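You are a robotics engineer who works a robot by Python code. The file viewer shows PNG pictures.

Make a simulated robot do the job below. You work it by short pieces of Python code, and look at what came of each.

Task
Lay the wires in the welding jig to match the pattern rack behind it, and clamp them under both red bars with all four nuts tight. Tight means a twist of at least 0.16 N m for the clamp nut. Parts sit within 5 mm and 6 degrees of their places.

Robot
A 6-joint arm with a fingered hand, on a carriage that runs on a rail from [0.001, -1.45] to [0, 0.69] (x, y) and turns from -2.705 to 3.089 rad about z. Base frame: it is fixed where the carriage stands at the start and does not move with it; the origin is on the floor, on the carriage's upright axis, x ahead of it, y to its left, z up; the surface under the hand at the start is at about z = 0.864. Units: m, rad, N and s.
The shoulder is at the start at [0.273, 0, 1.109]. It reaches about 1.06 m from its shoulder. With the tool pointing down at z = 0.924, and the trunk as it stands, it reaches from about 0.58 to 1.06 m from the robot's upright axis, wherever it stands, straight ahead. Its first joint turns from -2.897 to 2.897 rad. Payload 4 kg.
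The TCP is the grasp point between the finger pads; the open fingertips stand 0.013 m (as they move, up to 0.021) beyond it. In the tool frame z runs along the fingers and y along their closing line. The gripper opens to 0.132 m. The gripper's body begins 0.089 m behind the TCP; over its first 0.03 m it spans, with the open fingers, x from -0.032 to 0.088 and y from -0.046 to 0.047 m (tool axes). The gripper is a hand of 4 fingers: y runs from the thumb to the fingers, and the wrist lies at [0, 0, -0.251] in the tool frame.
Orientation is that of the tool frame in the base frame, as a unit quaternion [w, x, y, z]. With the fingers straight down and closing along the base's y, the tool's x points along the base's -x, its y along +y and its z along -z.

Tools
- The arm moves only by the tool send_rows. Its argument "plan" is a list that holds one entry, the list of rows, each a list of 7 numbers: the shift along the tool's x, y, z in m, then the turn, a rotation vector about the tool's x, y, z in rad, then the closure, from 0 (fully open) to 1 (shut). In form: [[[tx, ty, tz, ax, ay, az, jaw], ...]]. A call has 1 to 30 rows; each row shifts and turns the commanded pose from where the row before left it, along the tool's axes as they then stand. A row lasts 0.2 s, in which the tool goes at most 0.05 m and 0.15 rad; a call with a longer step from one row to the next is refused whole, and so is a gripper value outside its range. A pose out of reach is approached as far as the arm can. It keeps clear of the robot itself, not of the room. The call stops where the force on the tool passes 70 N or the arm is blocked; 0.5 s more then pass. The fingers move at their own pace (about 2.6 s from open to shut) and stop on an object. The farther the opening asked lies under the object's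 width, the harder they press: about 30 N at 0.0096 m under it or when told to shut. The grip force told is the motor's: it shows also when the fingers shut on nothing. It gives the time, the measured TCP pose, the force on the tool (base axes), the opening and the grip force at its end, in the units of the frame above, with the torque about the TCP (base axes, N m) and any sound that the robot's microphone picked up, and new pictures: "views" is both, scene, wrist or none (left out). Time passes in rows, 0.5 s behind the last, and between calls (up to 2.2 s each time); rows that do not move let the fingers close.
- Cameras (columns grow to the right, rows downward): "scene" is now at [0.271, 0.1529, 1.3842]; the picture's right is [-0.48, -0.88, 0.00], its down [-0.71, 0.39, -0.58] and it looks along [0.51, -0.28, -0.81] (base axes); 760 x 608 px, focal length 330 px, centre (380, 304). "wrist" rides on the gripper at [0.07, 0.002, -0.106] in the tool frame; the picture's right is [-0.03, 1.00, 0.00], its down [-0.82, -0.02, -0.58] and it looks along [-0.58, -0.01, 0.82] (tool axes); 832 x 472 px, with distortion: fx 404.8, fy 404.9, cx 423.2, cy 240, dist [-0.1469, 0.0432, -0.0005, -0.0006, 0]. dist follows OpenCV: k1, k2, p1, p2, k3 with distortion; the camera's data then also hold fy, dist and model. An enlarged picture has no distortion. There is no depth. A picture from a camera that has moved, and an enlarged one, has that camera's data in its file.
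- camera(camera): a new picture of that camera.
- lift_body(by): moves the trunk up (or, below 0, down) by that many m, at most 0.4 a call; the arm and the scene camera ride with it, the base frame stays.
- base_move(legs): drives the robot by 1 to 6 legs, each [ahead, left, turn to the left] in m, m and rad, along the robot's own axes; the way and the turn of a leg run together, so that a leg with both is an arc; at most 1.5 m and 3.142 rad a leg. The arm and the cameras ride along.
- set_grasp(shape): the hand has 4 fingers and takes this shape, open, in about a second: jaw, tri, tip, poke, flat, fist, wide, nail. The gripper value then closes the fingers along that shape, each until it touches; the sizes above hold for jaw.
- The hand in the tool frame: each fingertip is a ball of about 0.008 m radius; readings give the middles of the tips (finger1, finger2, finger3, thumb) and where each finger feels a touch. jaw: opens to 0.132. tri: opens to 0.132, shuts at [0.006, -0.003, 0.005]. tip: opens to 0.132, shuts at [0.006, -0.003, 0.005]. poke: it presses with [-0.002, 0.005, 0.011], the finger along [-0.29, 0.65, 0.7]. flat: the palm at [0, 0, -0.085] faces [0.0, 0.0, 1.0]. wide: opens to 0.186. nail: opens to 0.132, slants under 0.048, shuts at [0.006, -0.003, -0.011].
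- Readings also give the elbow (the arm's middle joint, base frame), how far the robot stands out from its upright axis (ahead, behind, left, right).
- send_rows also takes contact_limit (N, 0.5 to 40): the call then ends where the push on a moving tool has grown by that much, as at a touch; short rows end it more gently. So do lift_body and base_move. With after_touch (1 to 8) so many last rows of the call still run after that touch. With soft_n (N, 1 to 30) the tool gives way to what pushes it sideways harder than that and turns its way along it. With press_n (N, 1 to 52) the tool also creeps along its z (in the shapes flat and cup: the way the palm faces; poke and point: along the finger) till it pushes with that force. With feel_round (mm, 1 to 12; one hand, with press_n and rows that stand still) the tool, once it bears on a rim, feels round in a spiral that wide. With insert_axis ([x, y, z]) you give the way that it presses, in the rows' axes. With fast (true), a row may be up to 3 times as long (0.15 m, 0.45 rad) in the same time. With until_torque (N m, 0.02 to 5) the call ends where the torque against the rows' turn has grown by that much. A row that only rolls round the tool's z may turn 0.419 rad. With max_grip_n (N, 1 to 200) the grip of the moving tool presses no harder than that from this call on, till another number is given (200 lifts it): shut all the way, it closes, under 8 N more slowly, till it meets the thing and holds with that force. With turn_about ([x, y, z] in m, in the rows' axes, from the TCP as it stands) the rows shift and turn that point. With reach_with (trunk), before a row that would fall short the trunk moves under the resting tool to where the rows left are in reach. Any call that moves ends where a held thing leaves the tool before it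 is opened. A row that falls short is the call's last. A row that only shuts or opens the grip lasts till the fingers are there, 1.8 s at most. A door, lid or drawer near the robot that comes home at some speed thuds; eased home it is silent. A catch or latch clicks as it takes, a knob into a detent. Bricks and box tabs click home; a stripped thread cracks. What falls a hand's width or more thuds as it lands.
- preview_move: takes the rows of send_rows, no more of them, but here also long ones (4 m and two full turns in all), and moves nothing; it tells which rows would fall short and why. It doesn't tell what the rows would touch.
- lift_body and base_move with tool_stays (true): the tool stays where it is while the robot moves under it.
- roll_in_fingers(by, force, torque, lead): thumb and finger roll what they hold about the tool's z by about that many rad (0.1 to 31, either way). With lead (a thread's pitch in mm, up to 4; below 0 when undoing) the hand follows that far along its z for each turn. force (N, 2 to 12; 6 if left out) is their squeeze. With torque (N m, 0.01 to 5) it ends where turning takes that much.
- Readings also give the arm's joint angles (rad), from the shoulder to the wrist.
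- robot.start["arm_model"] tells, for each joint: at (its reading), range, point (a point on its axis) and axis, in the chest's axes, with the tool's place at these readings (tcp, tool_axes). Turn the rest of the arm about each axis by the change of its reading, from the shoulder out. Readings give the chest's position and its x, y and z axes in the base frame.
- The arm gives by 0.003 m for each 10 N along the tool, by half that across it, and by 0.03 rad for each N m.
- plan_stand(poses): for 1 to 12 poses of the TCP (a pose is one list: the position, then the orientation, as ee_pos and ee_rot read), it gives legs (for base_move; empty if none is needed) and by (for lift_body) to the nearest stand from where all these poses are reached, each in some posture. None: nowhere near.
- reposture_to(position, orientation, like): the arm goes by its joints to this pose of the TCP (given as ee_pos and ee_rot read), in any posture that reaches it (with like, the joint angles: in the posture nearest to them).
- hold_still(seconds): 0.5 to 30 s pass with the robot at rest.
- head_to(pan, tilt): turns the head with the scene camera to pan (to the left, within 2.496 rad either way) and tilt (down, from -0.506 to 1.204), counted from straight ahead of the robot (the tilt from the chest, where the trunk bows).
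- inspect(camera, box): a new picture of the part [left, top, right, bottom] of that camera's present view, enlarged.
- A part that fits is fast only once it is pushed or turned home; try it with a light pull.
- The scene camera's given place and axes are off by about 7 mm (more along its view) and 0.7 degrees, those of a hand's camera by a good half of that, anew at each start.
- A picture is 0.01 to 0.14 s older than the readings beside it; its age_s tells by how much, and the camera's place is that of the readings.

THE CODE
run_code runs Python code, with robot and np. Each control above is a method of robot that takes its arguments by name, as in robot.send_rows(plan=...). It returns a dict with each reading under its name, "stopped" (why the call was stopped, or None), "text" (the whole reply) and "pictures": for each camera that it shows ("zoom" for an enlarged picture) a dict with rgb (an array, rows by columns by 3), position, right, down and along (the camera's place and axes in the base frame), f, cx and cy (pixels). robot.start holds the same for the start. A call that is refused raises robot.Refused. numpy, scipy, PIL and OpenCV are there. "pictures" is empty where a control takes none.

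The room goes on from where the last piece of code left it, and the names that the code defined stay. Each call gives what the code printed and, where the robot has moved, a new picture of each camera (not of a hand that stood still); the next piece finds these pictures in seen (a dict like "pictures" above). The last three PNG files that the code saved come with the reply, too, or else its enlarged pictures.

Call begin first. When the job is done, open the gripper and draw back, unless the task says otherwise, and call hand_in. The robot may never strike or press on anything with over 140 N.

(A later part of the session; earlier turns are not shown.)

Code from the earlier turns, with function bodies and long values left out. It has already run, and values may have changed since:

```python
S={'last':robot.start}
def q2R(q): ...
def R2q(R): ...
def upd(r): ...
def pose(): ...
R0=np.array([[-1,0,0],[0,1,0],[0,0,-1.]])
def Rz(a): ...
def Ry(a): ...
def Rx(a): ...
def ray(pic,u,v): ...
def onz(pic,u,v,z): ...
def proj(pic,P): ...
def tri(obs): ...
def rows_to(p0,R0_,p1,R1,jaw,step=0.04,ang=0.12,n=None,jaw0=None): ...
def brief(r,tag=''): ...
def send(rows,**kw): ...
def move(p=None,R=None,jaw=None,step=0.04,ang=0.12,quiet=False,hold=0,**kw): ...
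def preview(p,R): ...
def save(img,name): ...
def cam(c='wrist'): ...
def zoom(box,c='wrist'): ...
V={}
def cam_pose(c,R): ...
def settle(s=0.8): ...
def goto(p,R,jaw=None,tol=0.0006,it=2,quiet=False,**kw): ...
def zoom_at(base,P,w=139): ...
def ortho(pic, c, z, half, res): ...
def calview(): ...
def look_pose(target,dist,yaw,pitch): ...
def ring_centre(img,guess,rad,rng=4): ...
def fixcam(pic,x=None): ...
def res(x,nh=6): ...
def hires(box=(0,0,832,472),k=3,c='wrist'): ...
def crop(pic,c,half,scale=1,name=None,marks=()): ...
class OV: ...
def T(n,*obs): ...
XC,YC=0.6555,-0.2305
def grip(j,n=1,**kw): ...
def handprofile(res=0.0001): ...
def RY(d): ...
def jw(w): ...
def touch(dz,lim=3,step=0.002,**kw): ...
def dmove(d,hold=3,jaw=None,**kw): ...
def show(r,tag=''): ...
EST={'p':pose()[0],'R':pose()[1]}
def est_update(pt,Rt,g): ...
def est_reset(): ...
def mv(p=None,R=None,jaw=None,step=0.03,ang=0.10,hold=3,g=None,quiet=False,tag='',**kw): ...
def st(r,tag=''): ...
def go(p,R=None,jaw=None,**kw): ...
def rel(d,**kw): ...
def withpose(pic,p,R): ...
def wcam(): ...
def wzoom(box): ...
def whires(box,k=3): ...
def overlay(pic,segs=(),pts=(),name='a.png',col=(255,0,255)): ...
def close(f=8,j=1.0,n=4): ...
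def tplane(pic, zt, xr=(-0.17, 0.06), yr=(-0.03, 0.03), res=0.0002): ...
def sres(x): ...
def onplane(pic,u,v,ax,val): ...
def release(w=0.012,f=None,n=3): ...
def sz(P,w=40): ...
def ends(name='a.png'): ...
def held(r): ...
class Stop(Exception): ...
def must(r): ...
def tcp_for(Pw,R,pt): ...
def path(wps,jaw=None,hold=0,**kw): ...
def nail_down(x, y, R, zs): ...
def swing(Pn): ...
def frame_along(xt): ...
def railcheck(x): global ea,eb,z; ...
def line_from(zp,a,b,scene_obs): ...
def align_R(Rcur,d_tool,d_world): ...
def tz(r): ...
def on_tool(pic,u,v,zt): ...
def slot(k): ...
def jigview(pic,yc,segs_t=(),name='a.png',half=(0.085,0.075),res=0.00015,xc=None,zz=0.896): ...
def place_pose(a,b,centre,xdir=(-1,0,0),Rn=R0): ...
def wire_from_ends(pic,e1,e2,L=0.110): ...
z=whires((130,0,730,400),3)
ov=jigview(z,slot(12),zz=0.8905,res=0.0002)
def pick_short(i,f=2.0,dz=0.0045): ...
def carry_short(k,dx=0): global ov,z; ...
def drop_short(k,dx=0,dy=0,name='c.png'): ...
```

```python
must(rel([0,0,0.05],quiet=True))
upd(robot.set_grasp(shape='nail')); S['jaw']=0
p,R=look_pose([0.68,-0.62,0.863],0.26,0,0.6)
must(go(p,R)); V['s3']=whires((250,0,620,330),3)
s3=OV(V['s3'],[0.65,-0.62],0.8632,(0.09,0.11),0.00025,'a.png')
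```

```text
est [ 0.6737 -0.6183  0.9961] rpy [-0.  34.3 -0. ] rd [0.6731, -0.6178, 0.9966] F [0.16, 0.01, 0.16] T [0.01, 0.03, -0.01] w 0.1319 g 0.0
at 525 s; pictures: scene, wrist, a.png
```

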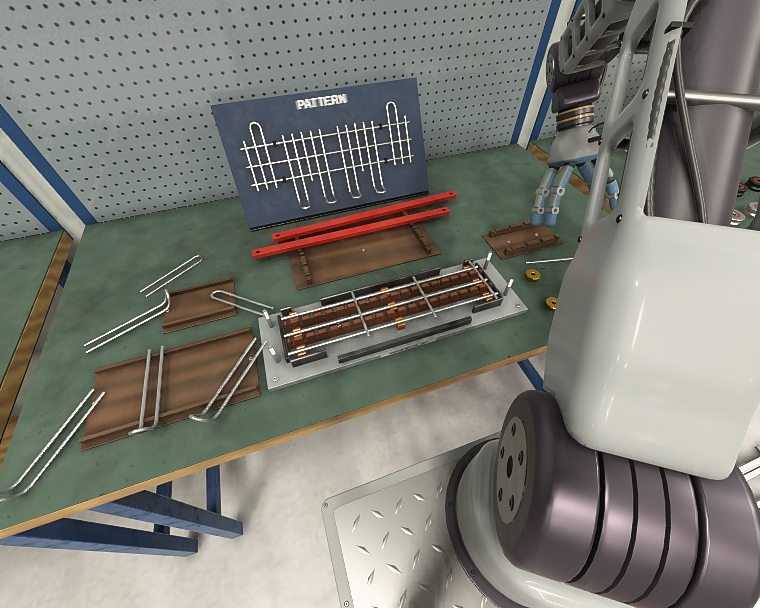

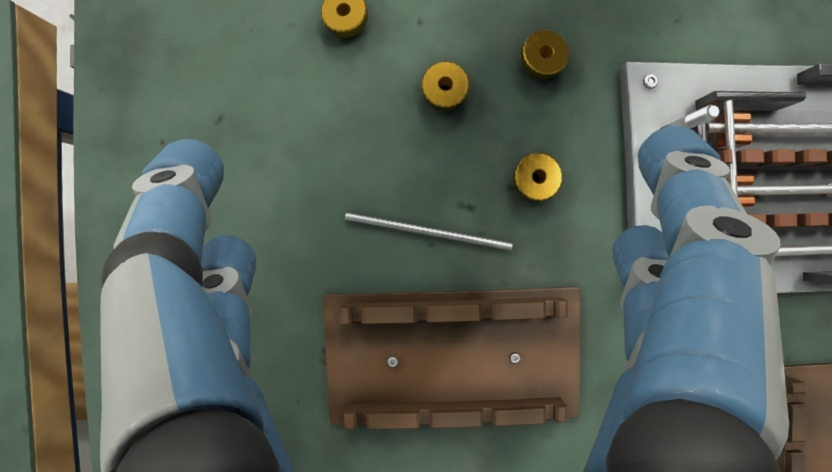

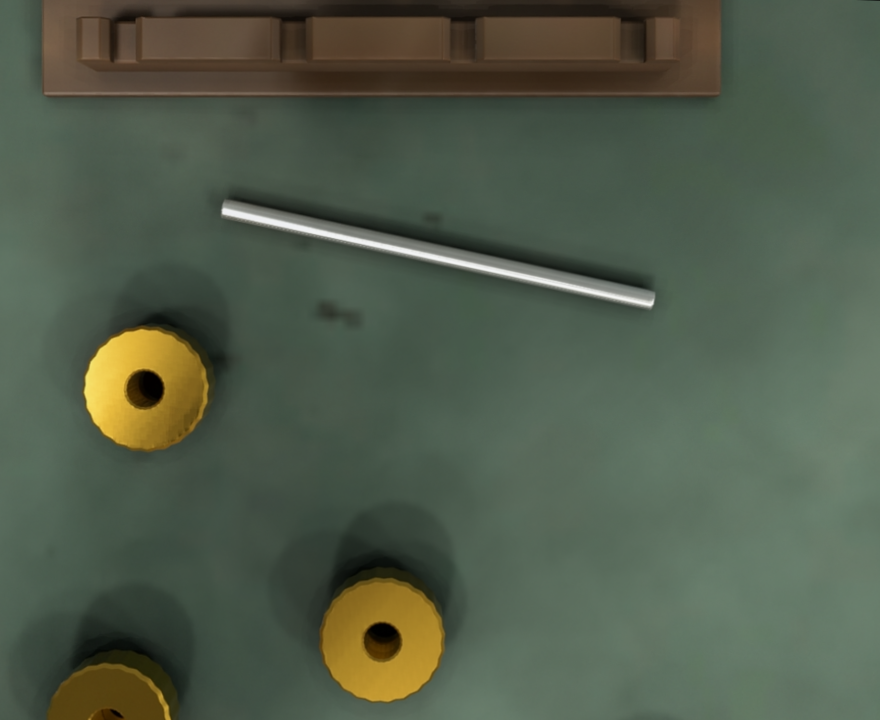

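```python
A=s3.P(223,209);B=s3.P(655,299); d=(B-A)/np.linalg.norm(B-A); mid=(A+B)/2; print(A,B,np.linalg.norm(B-A))
R=frame_along(-d); g=mid+d*0.012
must(go([0.68,-0.63,0.97],RY(-50),jaw=jw(0.014),quiet=True))
must(go([g[0]-0.002,g[1],0.93],R,quiet=True))
must(go([g[0]-0.002,g[1],0.885],R,step=0.012))
z=whires((280,0,620,400),2)
overlay(z,[(A,B)],[A,B]);
```

```text
[ 0.6877 -0.5657  0.8632] [ 0.6653 -0.6738  0.8632] 0.11031885604918146
 est [ 0.6721 -0.6313  0.8855] rpy [   0.1   -0.  -101.8] rd [0.6724, -0.6308, 0.8869] F [-0.08, -0.1, -0.19] T [-0.01, -0.03, 0.0] w 0.0143 g 0.1
at 535 s; pictures: scene, wrist, a.png
```

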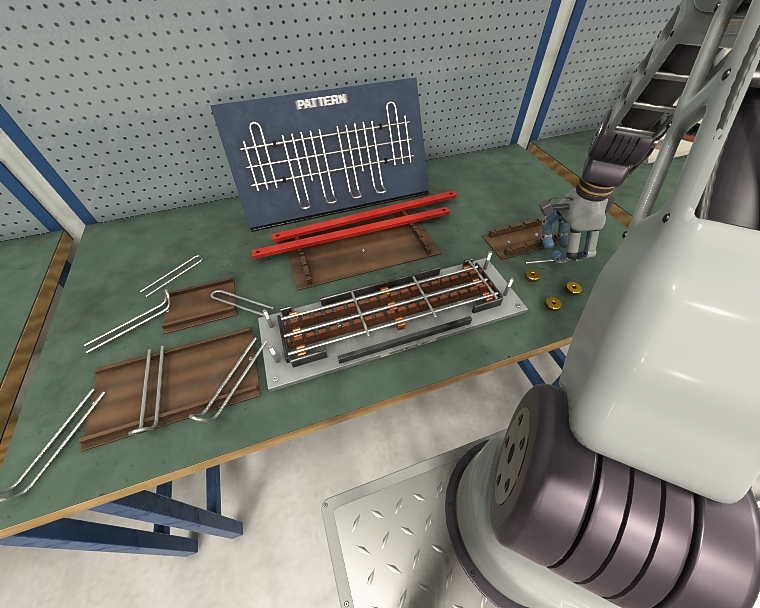

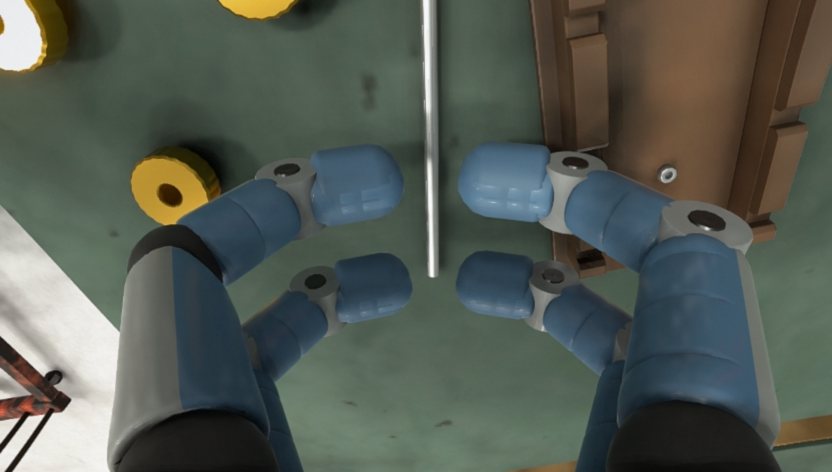

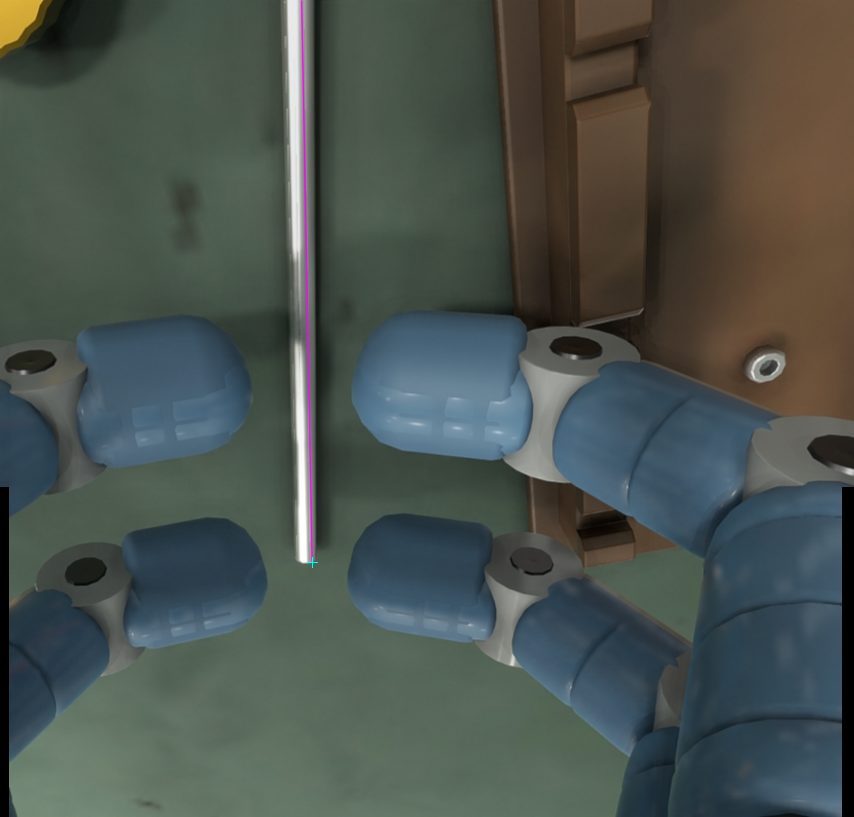

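```python
r=nail_down(g[0]-0.004,g[1],R,0.8607)
if abs(EST['p'][2]-0.8573)<0.002:
    r=send([[0,0,0,0,0,0,1.0]]*3,press_n=3,max_grip_n=4); st(r,'shut')
    if held(r):
        p0=EST['p'].copy()
        r=path([([p0[0],p0[1],0.8845],R,4),([0.7725,-0.6255,0.8845],R0,15),([0.7725,-0.6255,0.8805],R0,2)],hold=1)
        z=wcam()
        if not r['stopped']:
            release(0.014)
            rel([0,0,0.05],step=0.015)
        save(z['rgb'],'a.png')
```

```text
est [ 0.6705 -0.6322  0.8589] rpy [   0.3   -0.1 -101.9] rd [0.6705, -0.6322, 0.8589] F [-0.8, -0.3, -0.7] T [0.0, -0.06, 0.01] w 0.0143 g 0.1 {'touch': [[0.0224, 0.0484, -0.0225], None, None, None]} stopped in row 8: the force on the tool changed by as much as was asked; the commanded pose now lies on the row's line, as far along as the tool got
press est [ 0.6695 -0.6327  0.8583] rpy [   0.     0.  -101.8] rd [0.669, -0.634, 0.8583] F [-2.36, -0.1, 1.6] T [0.03, -0.16, 0.02] w 0.0142 g 0.1 {'touch': [[0.0217, 0.0472, -0.0213], None, None, None]} 
shut est [ 0.6695 -0.6327  0.8583] rpy [   0.     0.  -101.8] rd [0.6697, -0.6315, 0.8568] F [0.38, 0.05, 2.17] T [-0.01, 0.0, 0.01] w 0.0006 g 4.3 {'touch': [[0.0171, 0.0021, -0.0065], [-0.0206, 0.0024, -0.0053], [-0.0171, -0.0021, -0.0061], [0.0205, -0.003, -0.0066]]} 
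path est [ 0.7725 -0.6254  0.8804] rpy [0. 0. 0.] rd [0.7722, -0.6251, 0.8795] F [0.0, -0.4, -0.3] T [0.03, 0.01, 0.01] w 0.0003 g 4.1 {'touch': [[0.0149, 0.0024, -0.0042], [-0.022, 0.0021, -0.0053], [-0.0168, -0.0029, -0.0056], [0.0205, -0.0032, -0.006]]} 
open est [ 0.7725 -0.6254  0.8804] rpy [0. 0. 0.] rd [0.7723, -0.6249, 0.8794] F [-0.05, 0.24, 0.15] T [0.03, 0.0, -0.01] w 0.0138 g 0.1  
 est [ 0.7725 -0.625   0.9301] rpy [0. 0. 0.] rd [0.7725, -0.6235, 0.9294] F [0.21, 0.02, 0.07] T [-0.01, -0.03, 0.02] w 0.0138 g 0.0
at 549 s; pictures: scene, wrist, a.png
```

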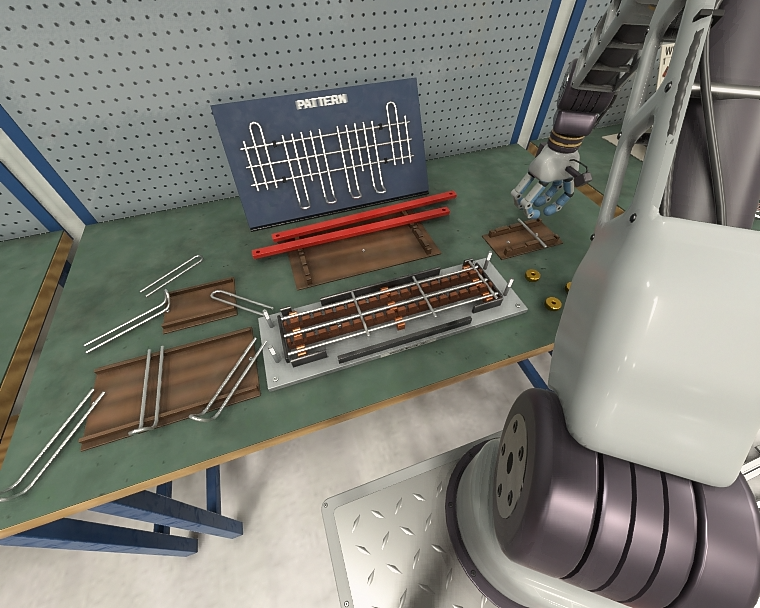

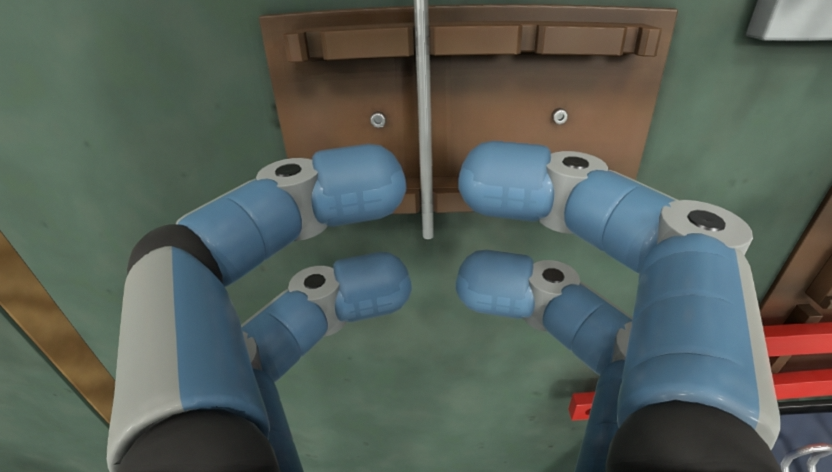

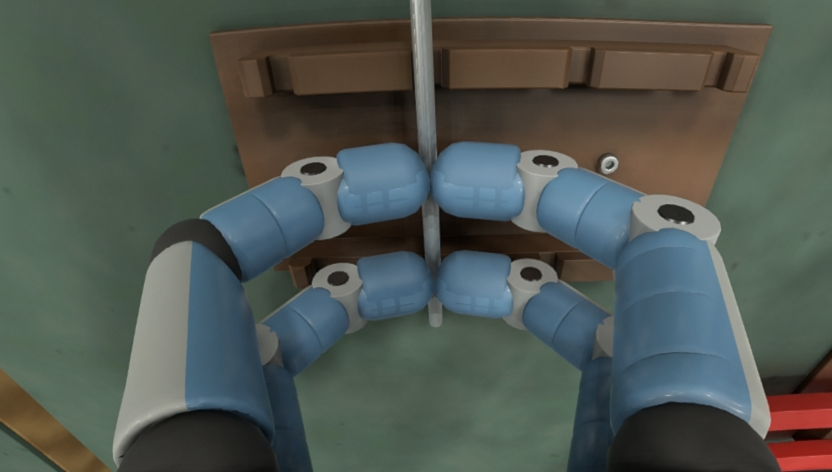

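```python
upd(robot.set_grasp(shape='jaw')); S['jaw']=0
r=pick_short(2,dz=0.0050)
def okhold(r,lo=0.0044,hi=0.0066): 
    t=tz(r); return t[1]==4 and lo<t[0]<hi
def carry_short(k,dx=0):
    global z,ov
    p=EST['p'].copy()
    r=must(mv([p[0],p[1],0.905],R0,step=0.005,hold=0,quiet=True)); print(tz(r))
    if not okhold(r): raise Stop('bad hold')
    r=must(mv([0.70,-0.53,0.938],R0,step=0.015,hold=0,quiet=True)); print(tz(r))
    if not okhold(r): raise Stop('bad hold')
    r=must(mv([XC+dx,slot(k),0.938],R0,step=0.02,hold=0,quiet=True)); print(tz(r))
    r=must(go([XC+dx,slot(k)+0.0000,0.915],R0,step=0.008)); print(tz(r))
    z=whires((130,0,730,400),3)
    ov=jigview(z,slot(k),half=(0.075,0.06),xc=XC+0.005)
    zc=crop(z,proj(z,EST['p']+EST['R']@[0,0,0.005])[0]+[0,-40],(120,520)); save(zc['rgb'],'b.png'); return zc
if okhold(r): zc=carry_short(0)
```

```text
est [ 0.7606 -0.6252  0.8845] rpy [-0. -0.  0.] rd [0.7614, -0.6247, 0.8848] F [0.1, -0.25, -0.21] T [-0.01, -0.01, -0.03] w 0.0119 g 0.1  
close est [ 0.7606 -0.6252  0.8845] rpy [-0. -0.  0.] rd [0.7614, -0.6247, 0.8848] F [0.08, 0.1, 0.2] T [0.02, 0.0, 0.04] w 0.0009 g 2.2 {'touch': [[0.0181, 0.0029, 0.0058], [-0.0184, 0.0035, 0.0058], [-0.0181, -0.0019, 0.0061], [0.0178, -0.002, 0.0061]]} 
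[[0.0188, 0.0089, 0.0054], [-0.0183, 0.0081, 0.0051], [-0.0179, -0.0089, 0.0045], [0.0175, -0.008, 0.0047]]
 est [ 0.7605 -0.6249  0.8928] rpy [-0.  -0.1  0. ] rd [0.7603, -0.624, 0.8935] F [-0.25, -0.1, -0.24] T [0.0, 0.02, 0.02] w 0.0009 g 1.8 {'touch': [[0.0189, 0.0031, 0.0055], [-0.0179, 0.0032, 0.0064], [-0.0189, -0.0024, 0.0057], [0.018, -0.0018, 0.0054]]} 
[0.0058 4.    ]
[0.0056 4.    ]
[0.0061 4.    ]
[0.0059 4.    ]
 est [ 0.6556 -0.0328  0.9151] rpy [0. 0. 0.] rd [0.6557, -0.0335, 0.9153] F [0.11, 0.02, -0.39] T [0.0, -0.01, 0.01] w 0.0009 g 1.6 {'touch': [[0.0187, 0.0028, 0.0062], [-0.018, 0.0036, 0.0058], [-0.0187, -0.0025, 0.0055], [0.0177, -0.0021, 0.006]]} 
[0.0059 4.    ]
at 571 s; pictures: scene, wrist, a.png, b.png
```

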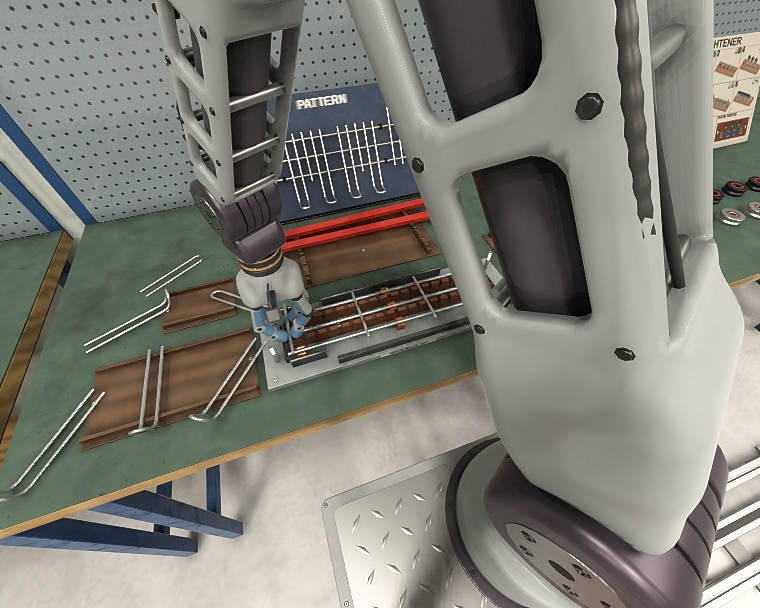

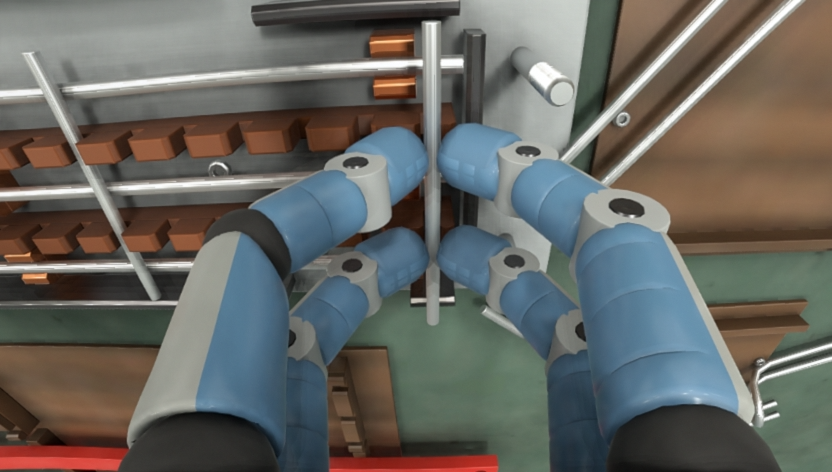

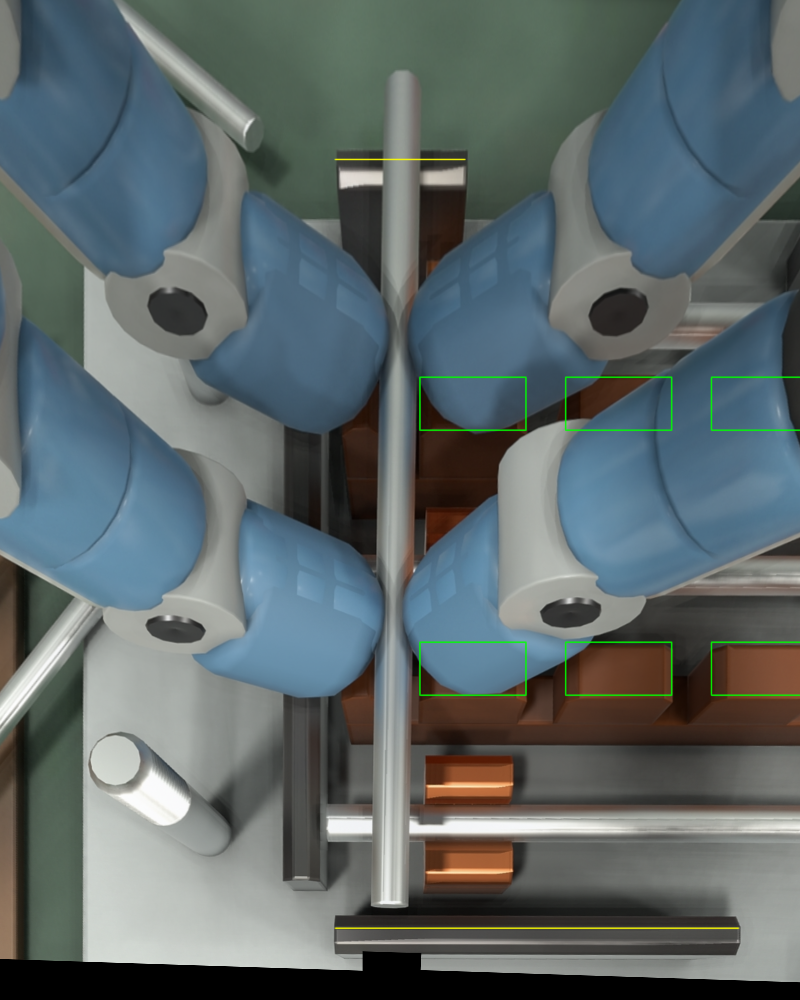

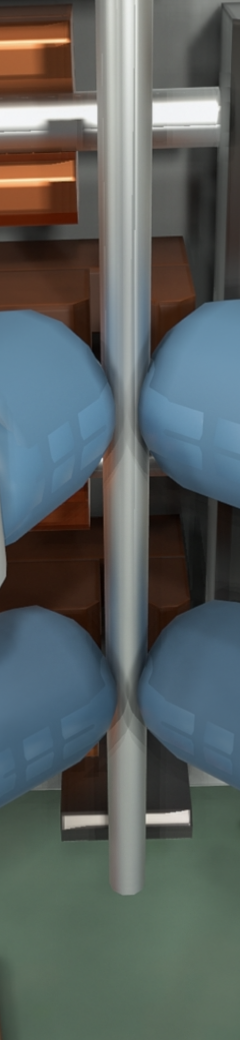

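```python
a=on_tool(*ov.o(390,905),0.0062); b=on_tool(*ov.o(402,82),0.0062); print(a,b,np.linalg.norm(a-b))
mx=(a[0]+b[0])/2; dx=(XC-0.0004+mx)-EST['p'][0]; print(dx)
mv(R=Rz(np.radians(0.7))@EST['R'],ang=0.005,g=0,quiet=True)
drop_short(0,dx,-0.0006,'a.png')
```

```text
[0.0571 0.0015 0.0062] [-0.054  -0.0001  0.0062] 0.11108370253409493
0.0011248641011936122
 est [ 0.6567 -0.0334  0.911 ] rpy [0.  0.  0.7] rd [0.6582, -0.032, 0.9112] F [0.0, -0.24, 0.01] T [-0.01, 0.01, 0.01] w 0.001 g 2.0 {'touch': [[0.0191, 0.0033, 0.0053], [-0.0188, 0.0036, 0.0062], [-0.0185, -0.002, 0.0056], [0.0177, -0.0029, 0.006]]} 
open est [ 0.6567 -0.0334  0.911 ] rpy [0.  0.  0.7] rd [0.6582, -0.032, 0.9113] F [-0.02, 0.02, 0.1] T [0.0, -0.02, 0.05] w 0.0088 g 0.1
at 578 s; pictures: scene, wrist, a.png
```

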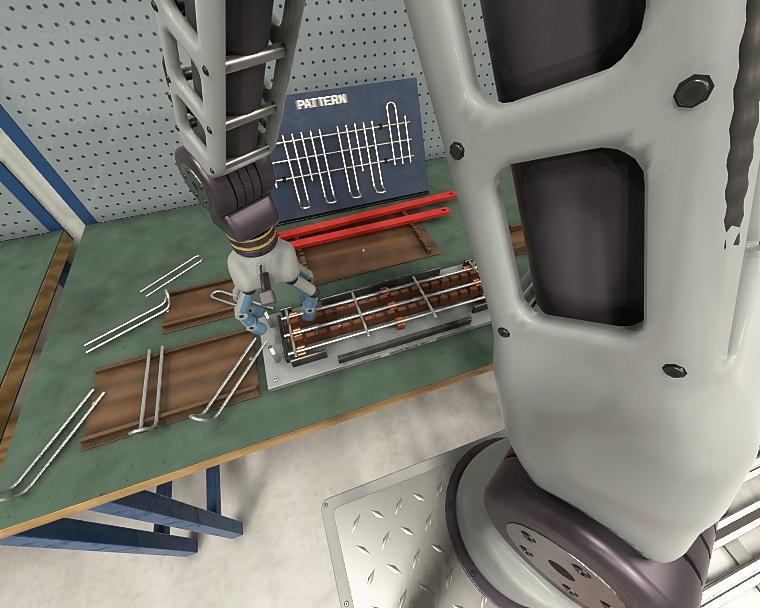

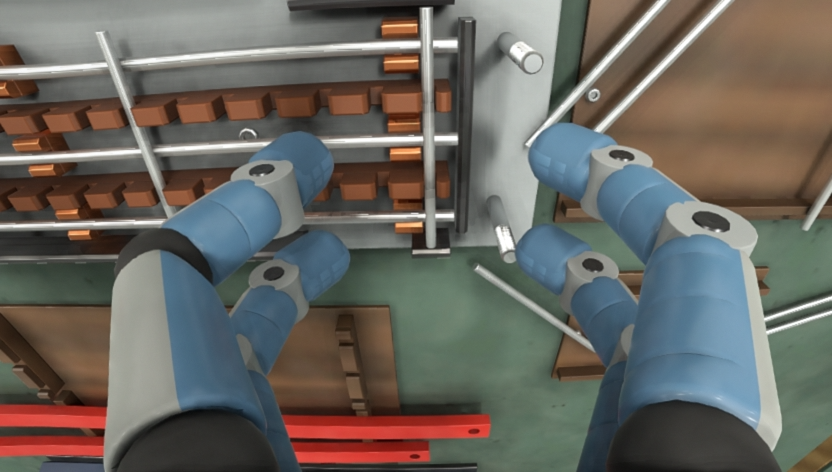

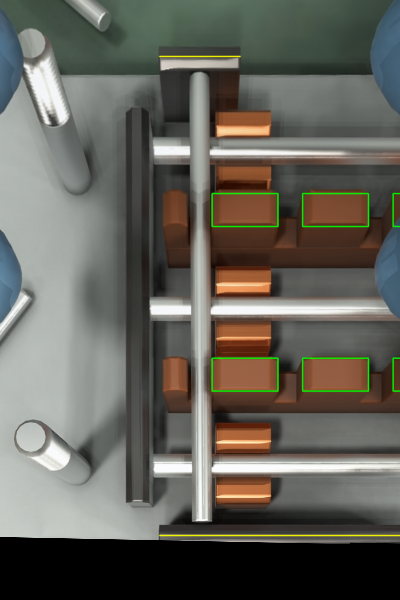

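```python
must(go([0.66,-0.05,1.06],R0,quiet=True))
upd(robot.set_grasp(shape='wide')); S['jaw']=0
r=upd(robot.base_move(legs=[[0,0.22,0]])); est_reset(); print(r['robot x, y, heading'],r['stopped'])
r=upd(robot.head_to(pan=0.0,tilt=0.95)); settle(); est_reset()
p,R=look_pose([0.72,0.19,0.87],0.40,0,0.6); print(p,preview(p,R)[:60])
must(go(p,R)); must(mv(p,R)); V['a1']=whires((110,0,740,440),3)
a1=OV(V['a1'],[0.72,0.19],0.87,(0.24,0.25),0.0004,'a.png')
```

```text
[0.0005, -0.0264, -0.003] None
[0.7117 0.1934 1.1429] every row is in reach
fingertips at the last pose, as now be
 est [0.7117 0.1933 1.1431] rpy [-0.  34.4 -0. ] rd [0.7115, 0.1932, 1.1436] F [-0.02, -0.38, -0.12] T [0.02, 0.02, 0.03] w 0.1862 g 0.0  
 est [0.7117 0.1933 1.1431] rpy [-0.  34.4 -0. ] rd [0.7115, 0.1932, 1.1436] F [0.07, 0.12, -0.2] T [0.04, 0.03, 0.0] w 0.1862 g 0.1
at 589 s; pictures: scene, wrist, a.png
```

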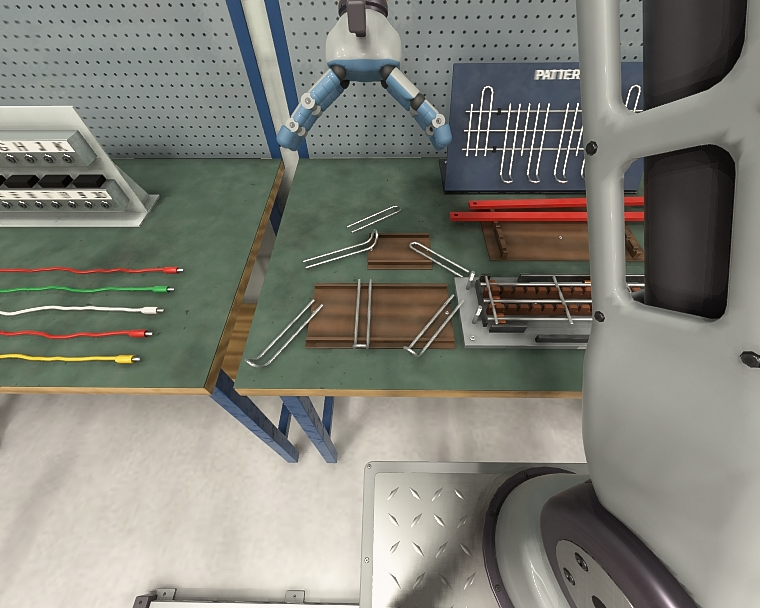

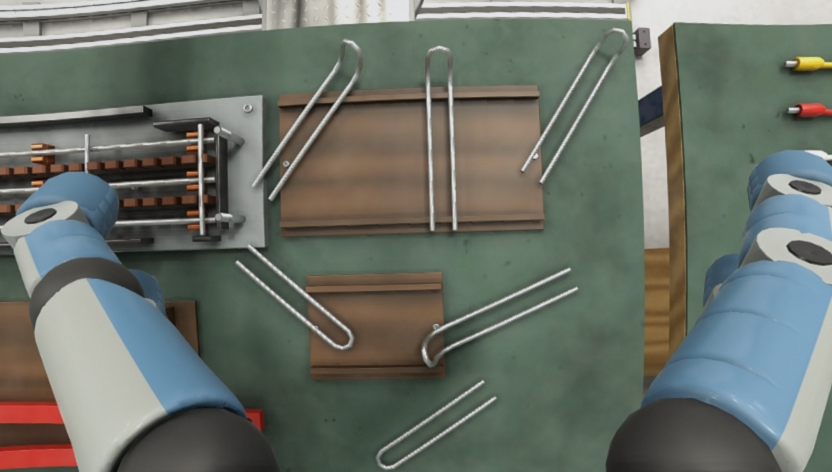

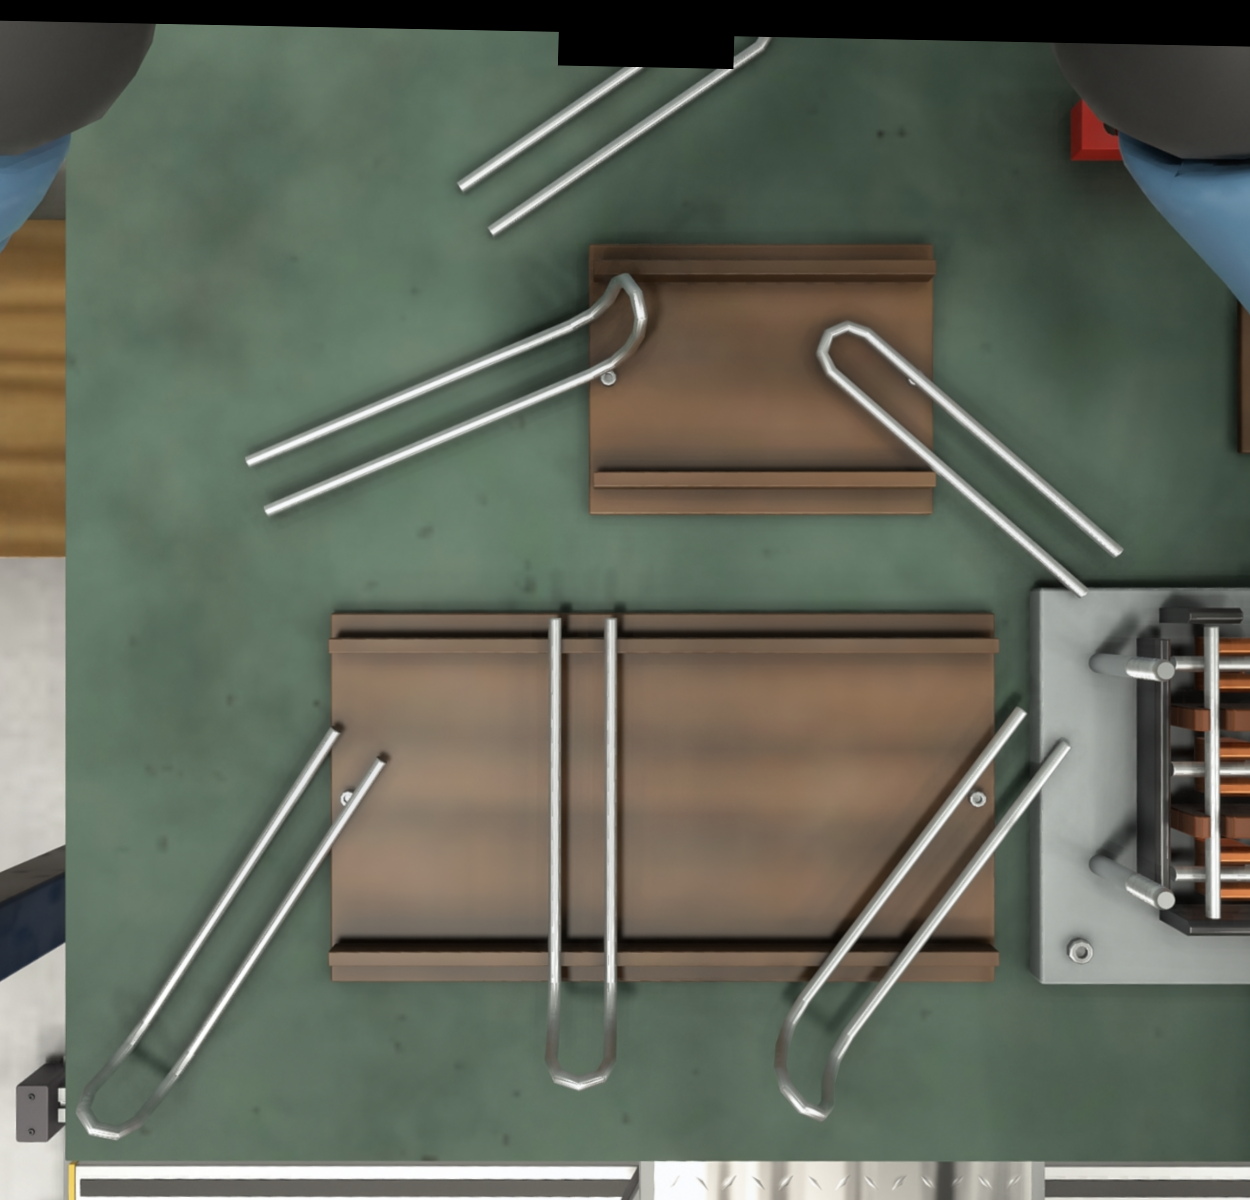

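```python
p,R=look_pose([0.74,0.19,0.87],0.40,0,0.0); print(p,preview(p,R)[:60])
must(go(p,R)); must(mv(p,R)); V['a2']=whires((60,0,780,440),3)
a2=OV(V['a2'],[0.75,0.19],0.87,(0.24,0.25),0.0004,'a.png')
```

```text
[0.5791 0.1934 1.0906] every row is in reach
fingertips at the last pose, as now be
 est [0.579  0.1931 1.0907] rpy [-0. -0.  0.] rd [0.5788, 0.1924, 1.0912] F [0.05, -0.23, -0.44] T [-0.02, 0.02, -0.01] w 0.1862 g 0.1  
 est [0.5794 0.1929 1.0903] rpy [-0. -0.  0.] rd [0.5802, 0.1917, 1.0896] F [0.55, 0.39, -0.13] T [0.01, -0.01, 0.01] w 0.1862 g 0.1
at 593 s; pictures: scene, wrist, a.png
```

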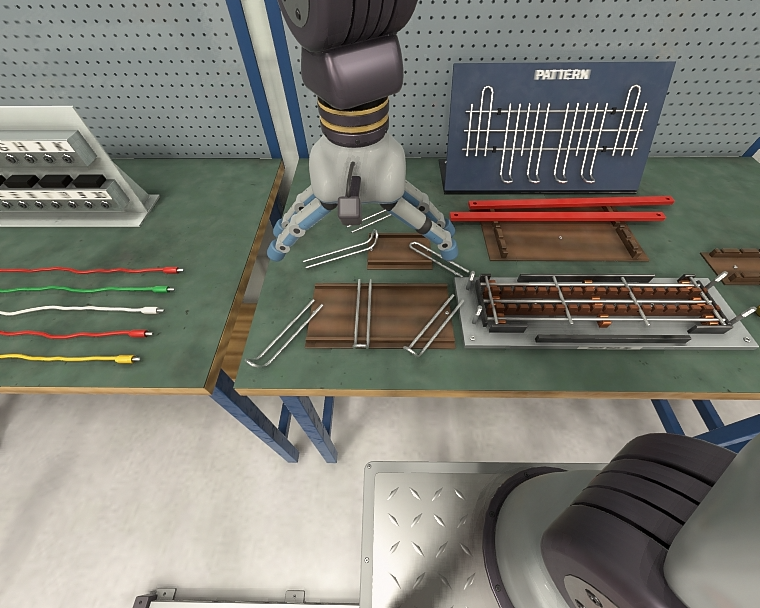

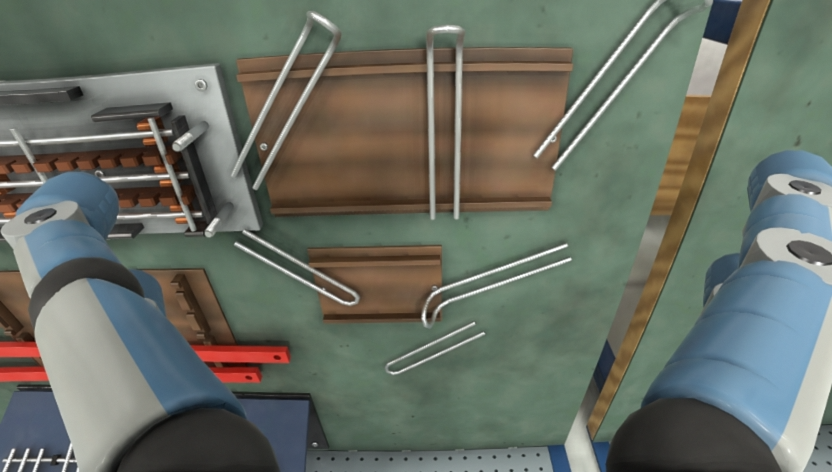

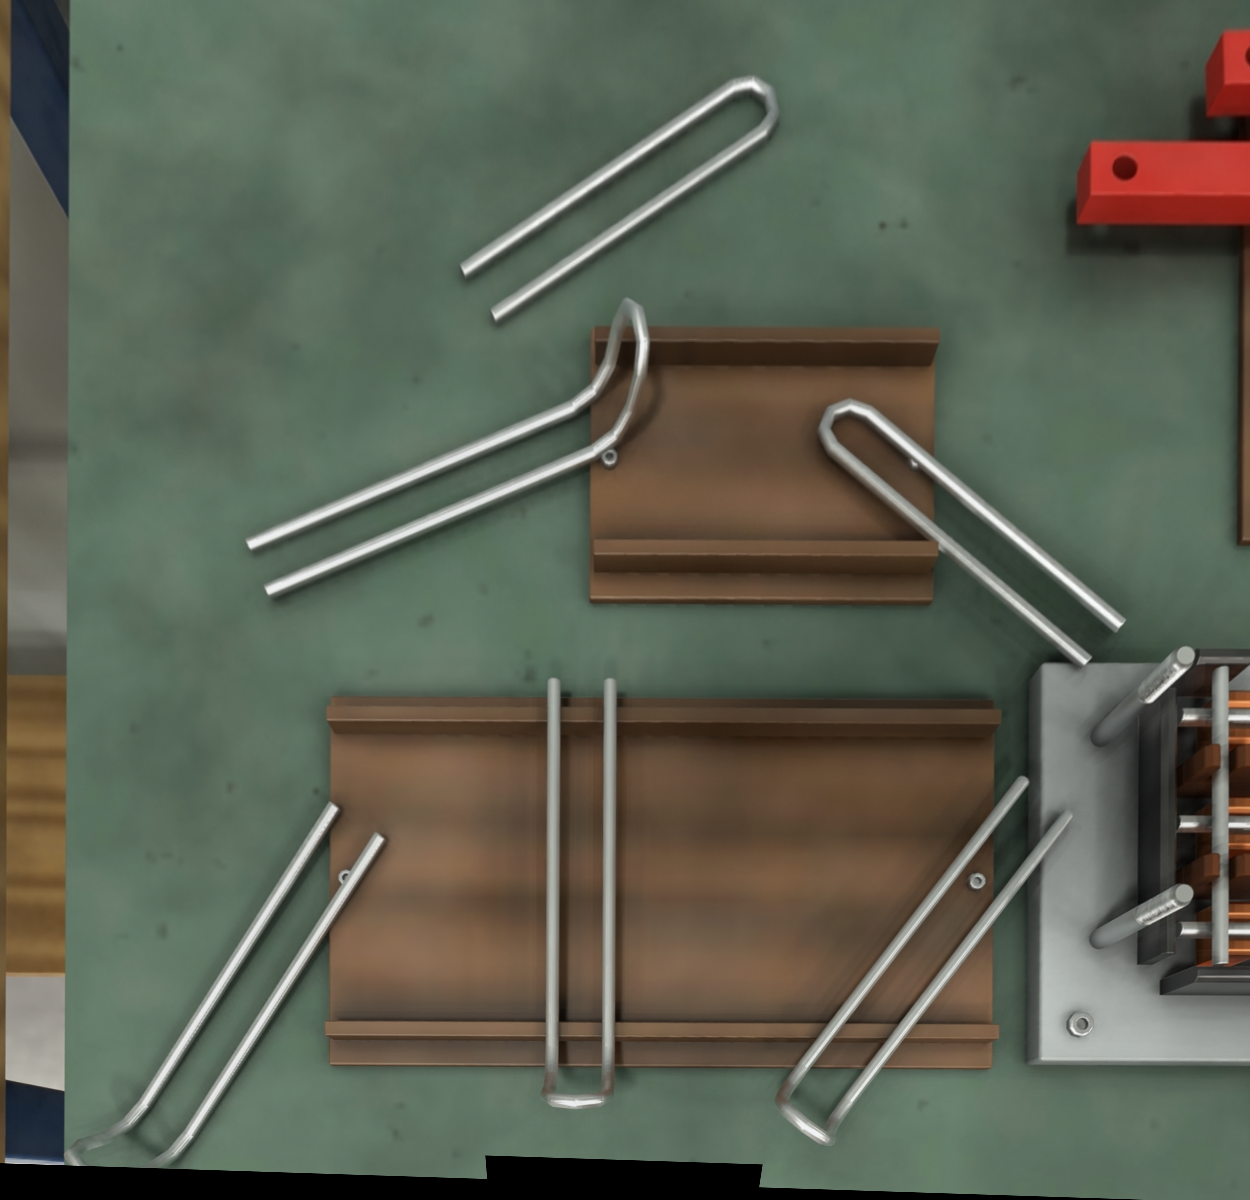

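```python
def TT(n,a,b): return T(n,a1.o(*a),a2.o(*b))
TT('screwFL(0.5819,0.010,0.8743)',(1080,952),(1080.5,1023)); TT('speck',(881,133),(883,225));TT('speck',(529,584),(529,675));TT('speck',(230,700),(230,790))
TT('tray screw',(978,799),(977,880)); TT('tray2 screw',(608,378),(610,456))
TT('bigtray rib far',(700,646),(700,716));TT('bigtray rib near',(700,959),(700,1030));TT('small rib near',(750,479),(750,547));TT('small rib far',(750,267),(750,334))
P={}
P['H1']=[TT('H1 endL',(556,620),(554,683)),TT('H1 endR',(612,620),(610.5,683)),TT('H1 tip',(579,1084),(577,1102))]
P['H2']=[TT('H2 endL',(1021,711),(1024,781)),TT('H2 endR',(1066,745),(1068,817)),TT('H2 tip',(800,1104),(805,1127))]
P['H3']=[TT('H3 endL',(336,731),(333,807)),TT('H3 endR',(382,762),(379,838))]
P['H4']=[TT('H4 end a',(247,461),(249,544)),TT('H4 end b',(266,511),(267,591)),TT('H4 tip',(641,305),(643,325))]
P['L1']=[TT('L1 end a',(1120,552),(1122,626)),TT('L1 end b',(1084,593),(1088,661)),TT('L1 tip',(832,335),(833,411))]
P['L2']=[TT('L2 end a',(460,187),(463,270)),TT('L2 end b',(490,232),(494,317))]
```

```text
screwFL(0.5819,0.010,0.8743) [0.5802 0.0094 0.8729] [0. 0.]
speck [0.9114 0.0844 0.8602] [0.7 0.7]
speck [0.7267 0.2294 0.8595] [0.1 0.1]
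speck [0.679  0.3523 0.8599] [0.4 0.4]
tray screw [0.6396 0.0473 0.8658] [0. 0.]
tray2 screw [0.8092 0.1964 0.8682] [0.4 0.4]
bigtray rib far [0.7017 0.1603 0.8732] [0. 0.]
bigtray rib near [0.5774 0.1603 0.8729] [0. 0.]
small rib near [0.7679 0.1406 0.8742] [0.1 0.1]
small rib far [0.8517 0.1407 0.8745] [0.1 0.1]
H1 endL [0.7121 0.2175 0.8775] [0.3 0.3]
H1 endR [0.7121 0.1954 0.8775] [0.3 0.3]
H1 tip [0.5447 0.2071 0.9086] [0.2 0.2]
H2 endL [0.6759 0.0325 0.8734] [0.4 0.4]
H2 endR [0.6622 0.0142 0.8721] [0.3 0.3]
H2 tip [0.5361 0.1263 0.9059] [0.2 0.2]
H3 endL [0.6674 0.3064 0.8694] [0.6 0.6]
H3 endR [0.655  0.2879 0.8694] [0.6 0.6]
H4 end a [0.7763 0.3428 0.8651] [0.2 0.2]
H4 end b [0.7559 0.3346 0.8669] [0.1 0.1]
H4 tip [0.8292 0.184  0.899 ] [0.3 0.3]
L1 end a [ 0.7391 -0.008   0.8706] [0.3 0.3]
L1 end b [0.7227 0.0079 0.8744] [0.5 0.5]
L1 tip [0.8262 0.1069 0.8694] [0.2 0.2]
L2 end a [0.8871 0.2562 0.8656] [0.5 0.5]
L2 end b [0.8693 0.244  0.8643] [0.7 0.7]
at 593 s; pictures: none, as the robot has not moved
```

```python
upd(robot.set_grasp(shape='jaw')); S['jaw']=0
must(go([0.614,0.2065,0.97],R0,jaw=jw(0.038),quiet=True))
must(go([0.614,0.2065,0.900],R0,step=0.015))
z=whires((230,0,630,472),2)
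overlay(z,[([0.58,0.2175,0.877],[0.712,0.2175,0.877]),([0.58,0.1955,0.877],[0.712,0.1955,0.877]),([0.5774,0.15,0.8745],[0.5774,0.26,0.8745])],[[0.712,0.2175,0.877],[0.712,0.1955,0.877]]);
```

```text
est [0.6142 0.2068 0.9   ] rpy [0.  0.  0.1] rd [0.6147, 0.2079, 0.8999] F [0.1, -0.18, -0.03] T [-0.01, -0.02, 0.0] w 0.0377 g 0.0
at 600 s; pictures: scene, wrist, a.png
```

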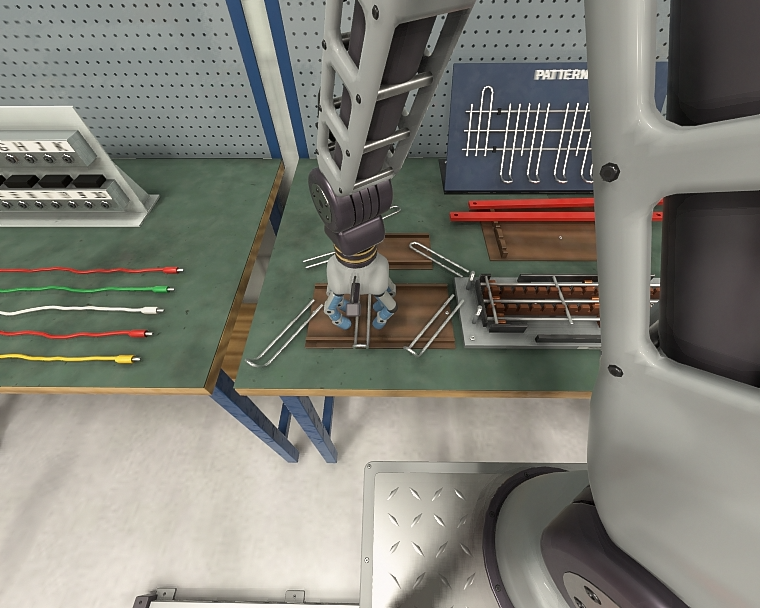

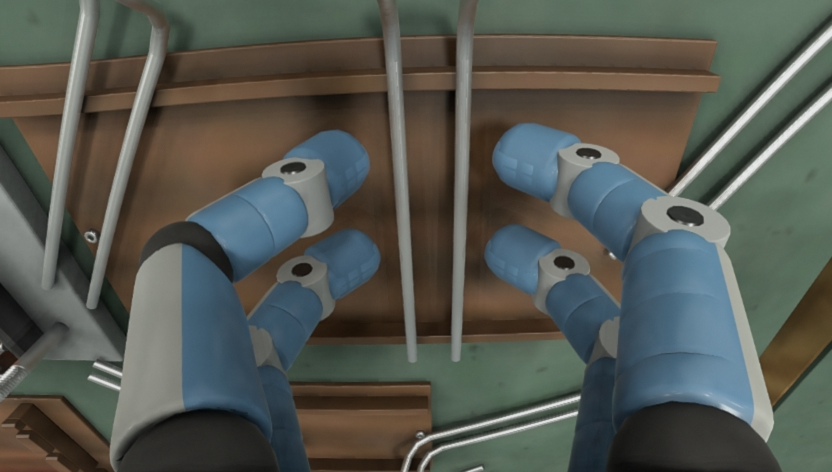

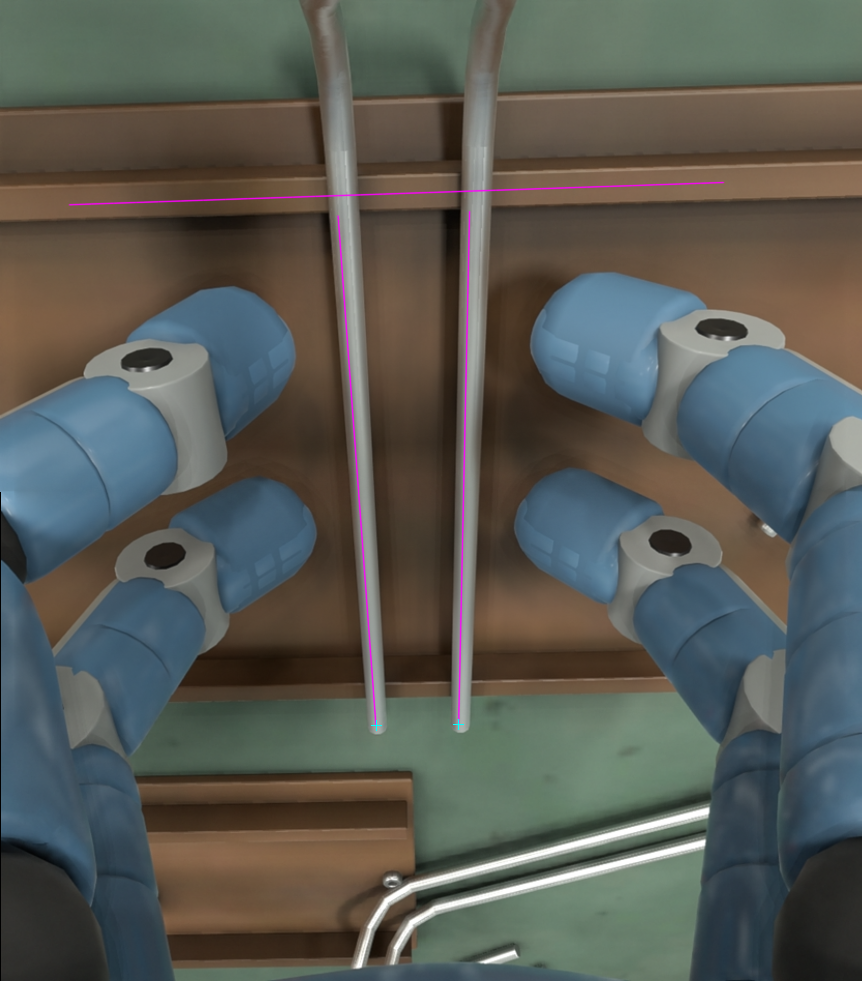

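```python
r=must(mv([0.614,0.2068,0.8808],R0,step=0.003,contact_limit=2.5,g=0.1))
r=close(4,j=jw(0.021),n=6)
r=must(rel([0,0,0.008],step=0.003)); print(tz(r),r['fingertips'])
r=settle(2); st(r)
```

```text
est [0.6142 0.2068 0.8808] rpy [0. 0. 0.] rd [0.6161, 0.2066, 0.8812] F [-0.17, -0.31, -0.22] T [0.01, 0.01, 0.0] w 0.0377 g 0.1  
close est [0.6142 0.2068 0.8808] rpy [0. 0. 0.] rd [0.6162, 0.2066, 0.881] F [-0.02, 0.03, 0.18] T [0.01, 0.01, 0.02] w 0.0253 g 4.2 {'touch': [[0.0179, 0.013, 0.0053], [-0.0178, 0.013, 0.0046], [-0.0181, -0.0148, 0.0054], [0.0182, -0.0139, 0.0045]]} 
[[0.0177, 0.0186, 0.0051], [-0.0174, 0.0196, 0.0046], [-0.0184, -0.0199, 0.0051], [0.0179, -0.0201, 0.0054]]
 est [0.615  0.2067 0.8889] rpy [0.  0.  0.1] rd [0.6174, 0.2065, 0.8891] F [0.21, -0.19, -0.4] T [-0.02, 0.01, 0.01] w 0.0253 g 4.2 {'touch': [[0.0184, 0.0126, 0.0046], [-0.0181, 0.0122, 0.0053], [-0.0179, -0.014, 0.0054], [0.0175, -0.0145, 0.0052]]} 
[0.0051 4.    ] [[0.0177, 0.0186, 0.0051], [-0.0174, 0.0196, 0.0046], [-0.0184, -0.0199, 0.0051], [0.0179, -0.0201, 0.0054]]
 est [0.615  0.2067 0.8889] rpy [0.  0.  0.1] rd [0.6174, 0.2065, 0.8891] F [0.13, 0.02, -0.54] T [0.0, -0.01, 0.03] w 0.0253 g 4.1 {'touch': [[0.0179, 0.0126, 0.0051], [-0.0182, 0.0134, 0.0048], [-0.0182, -0.0136, 0.0045], [0.0177, -0.0144, 0.0047]]}
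at 607 s; pictures: scene, wrist
```

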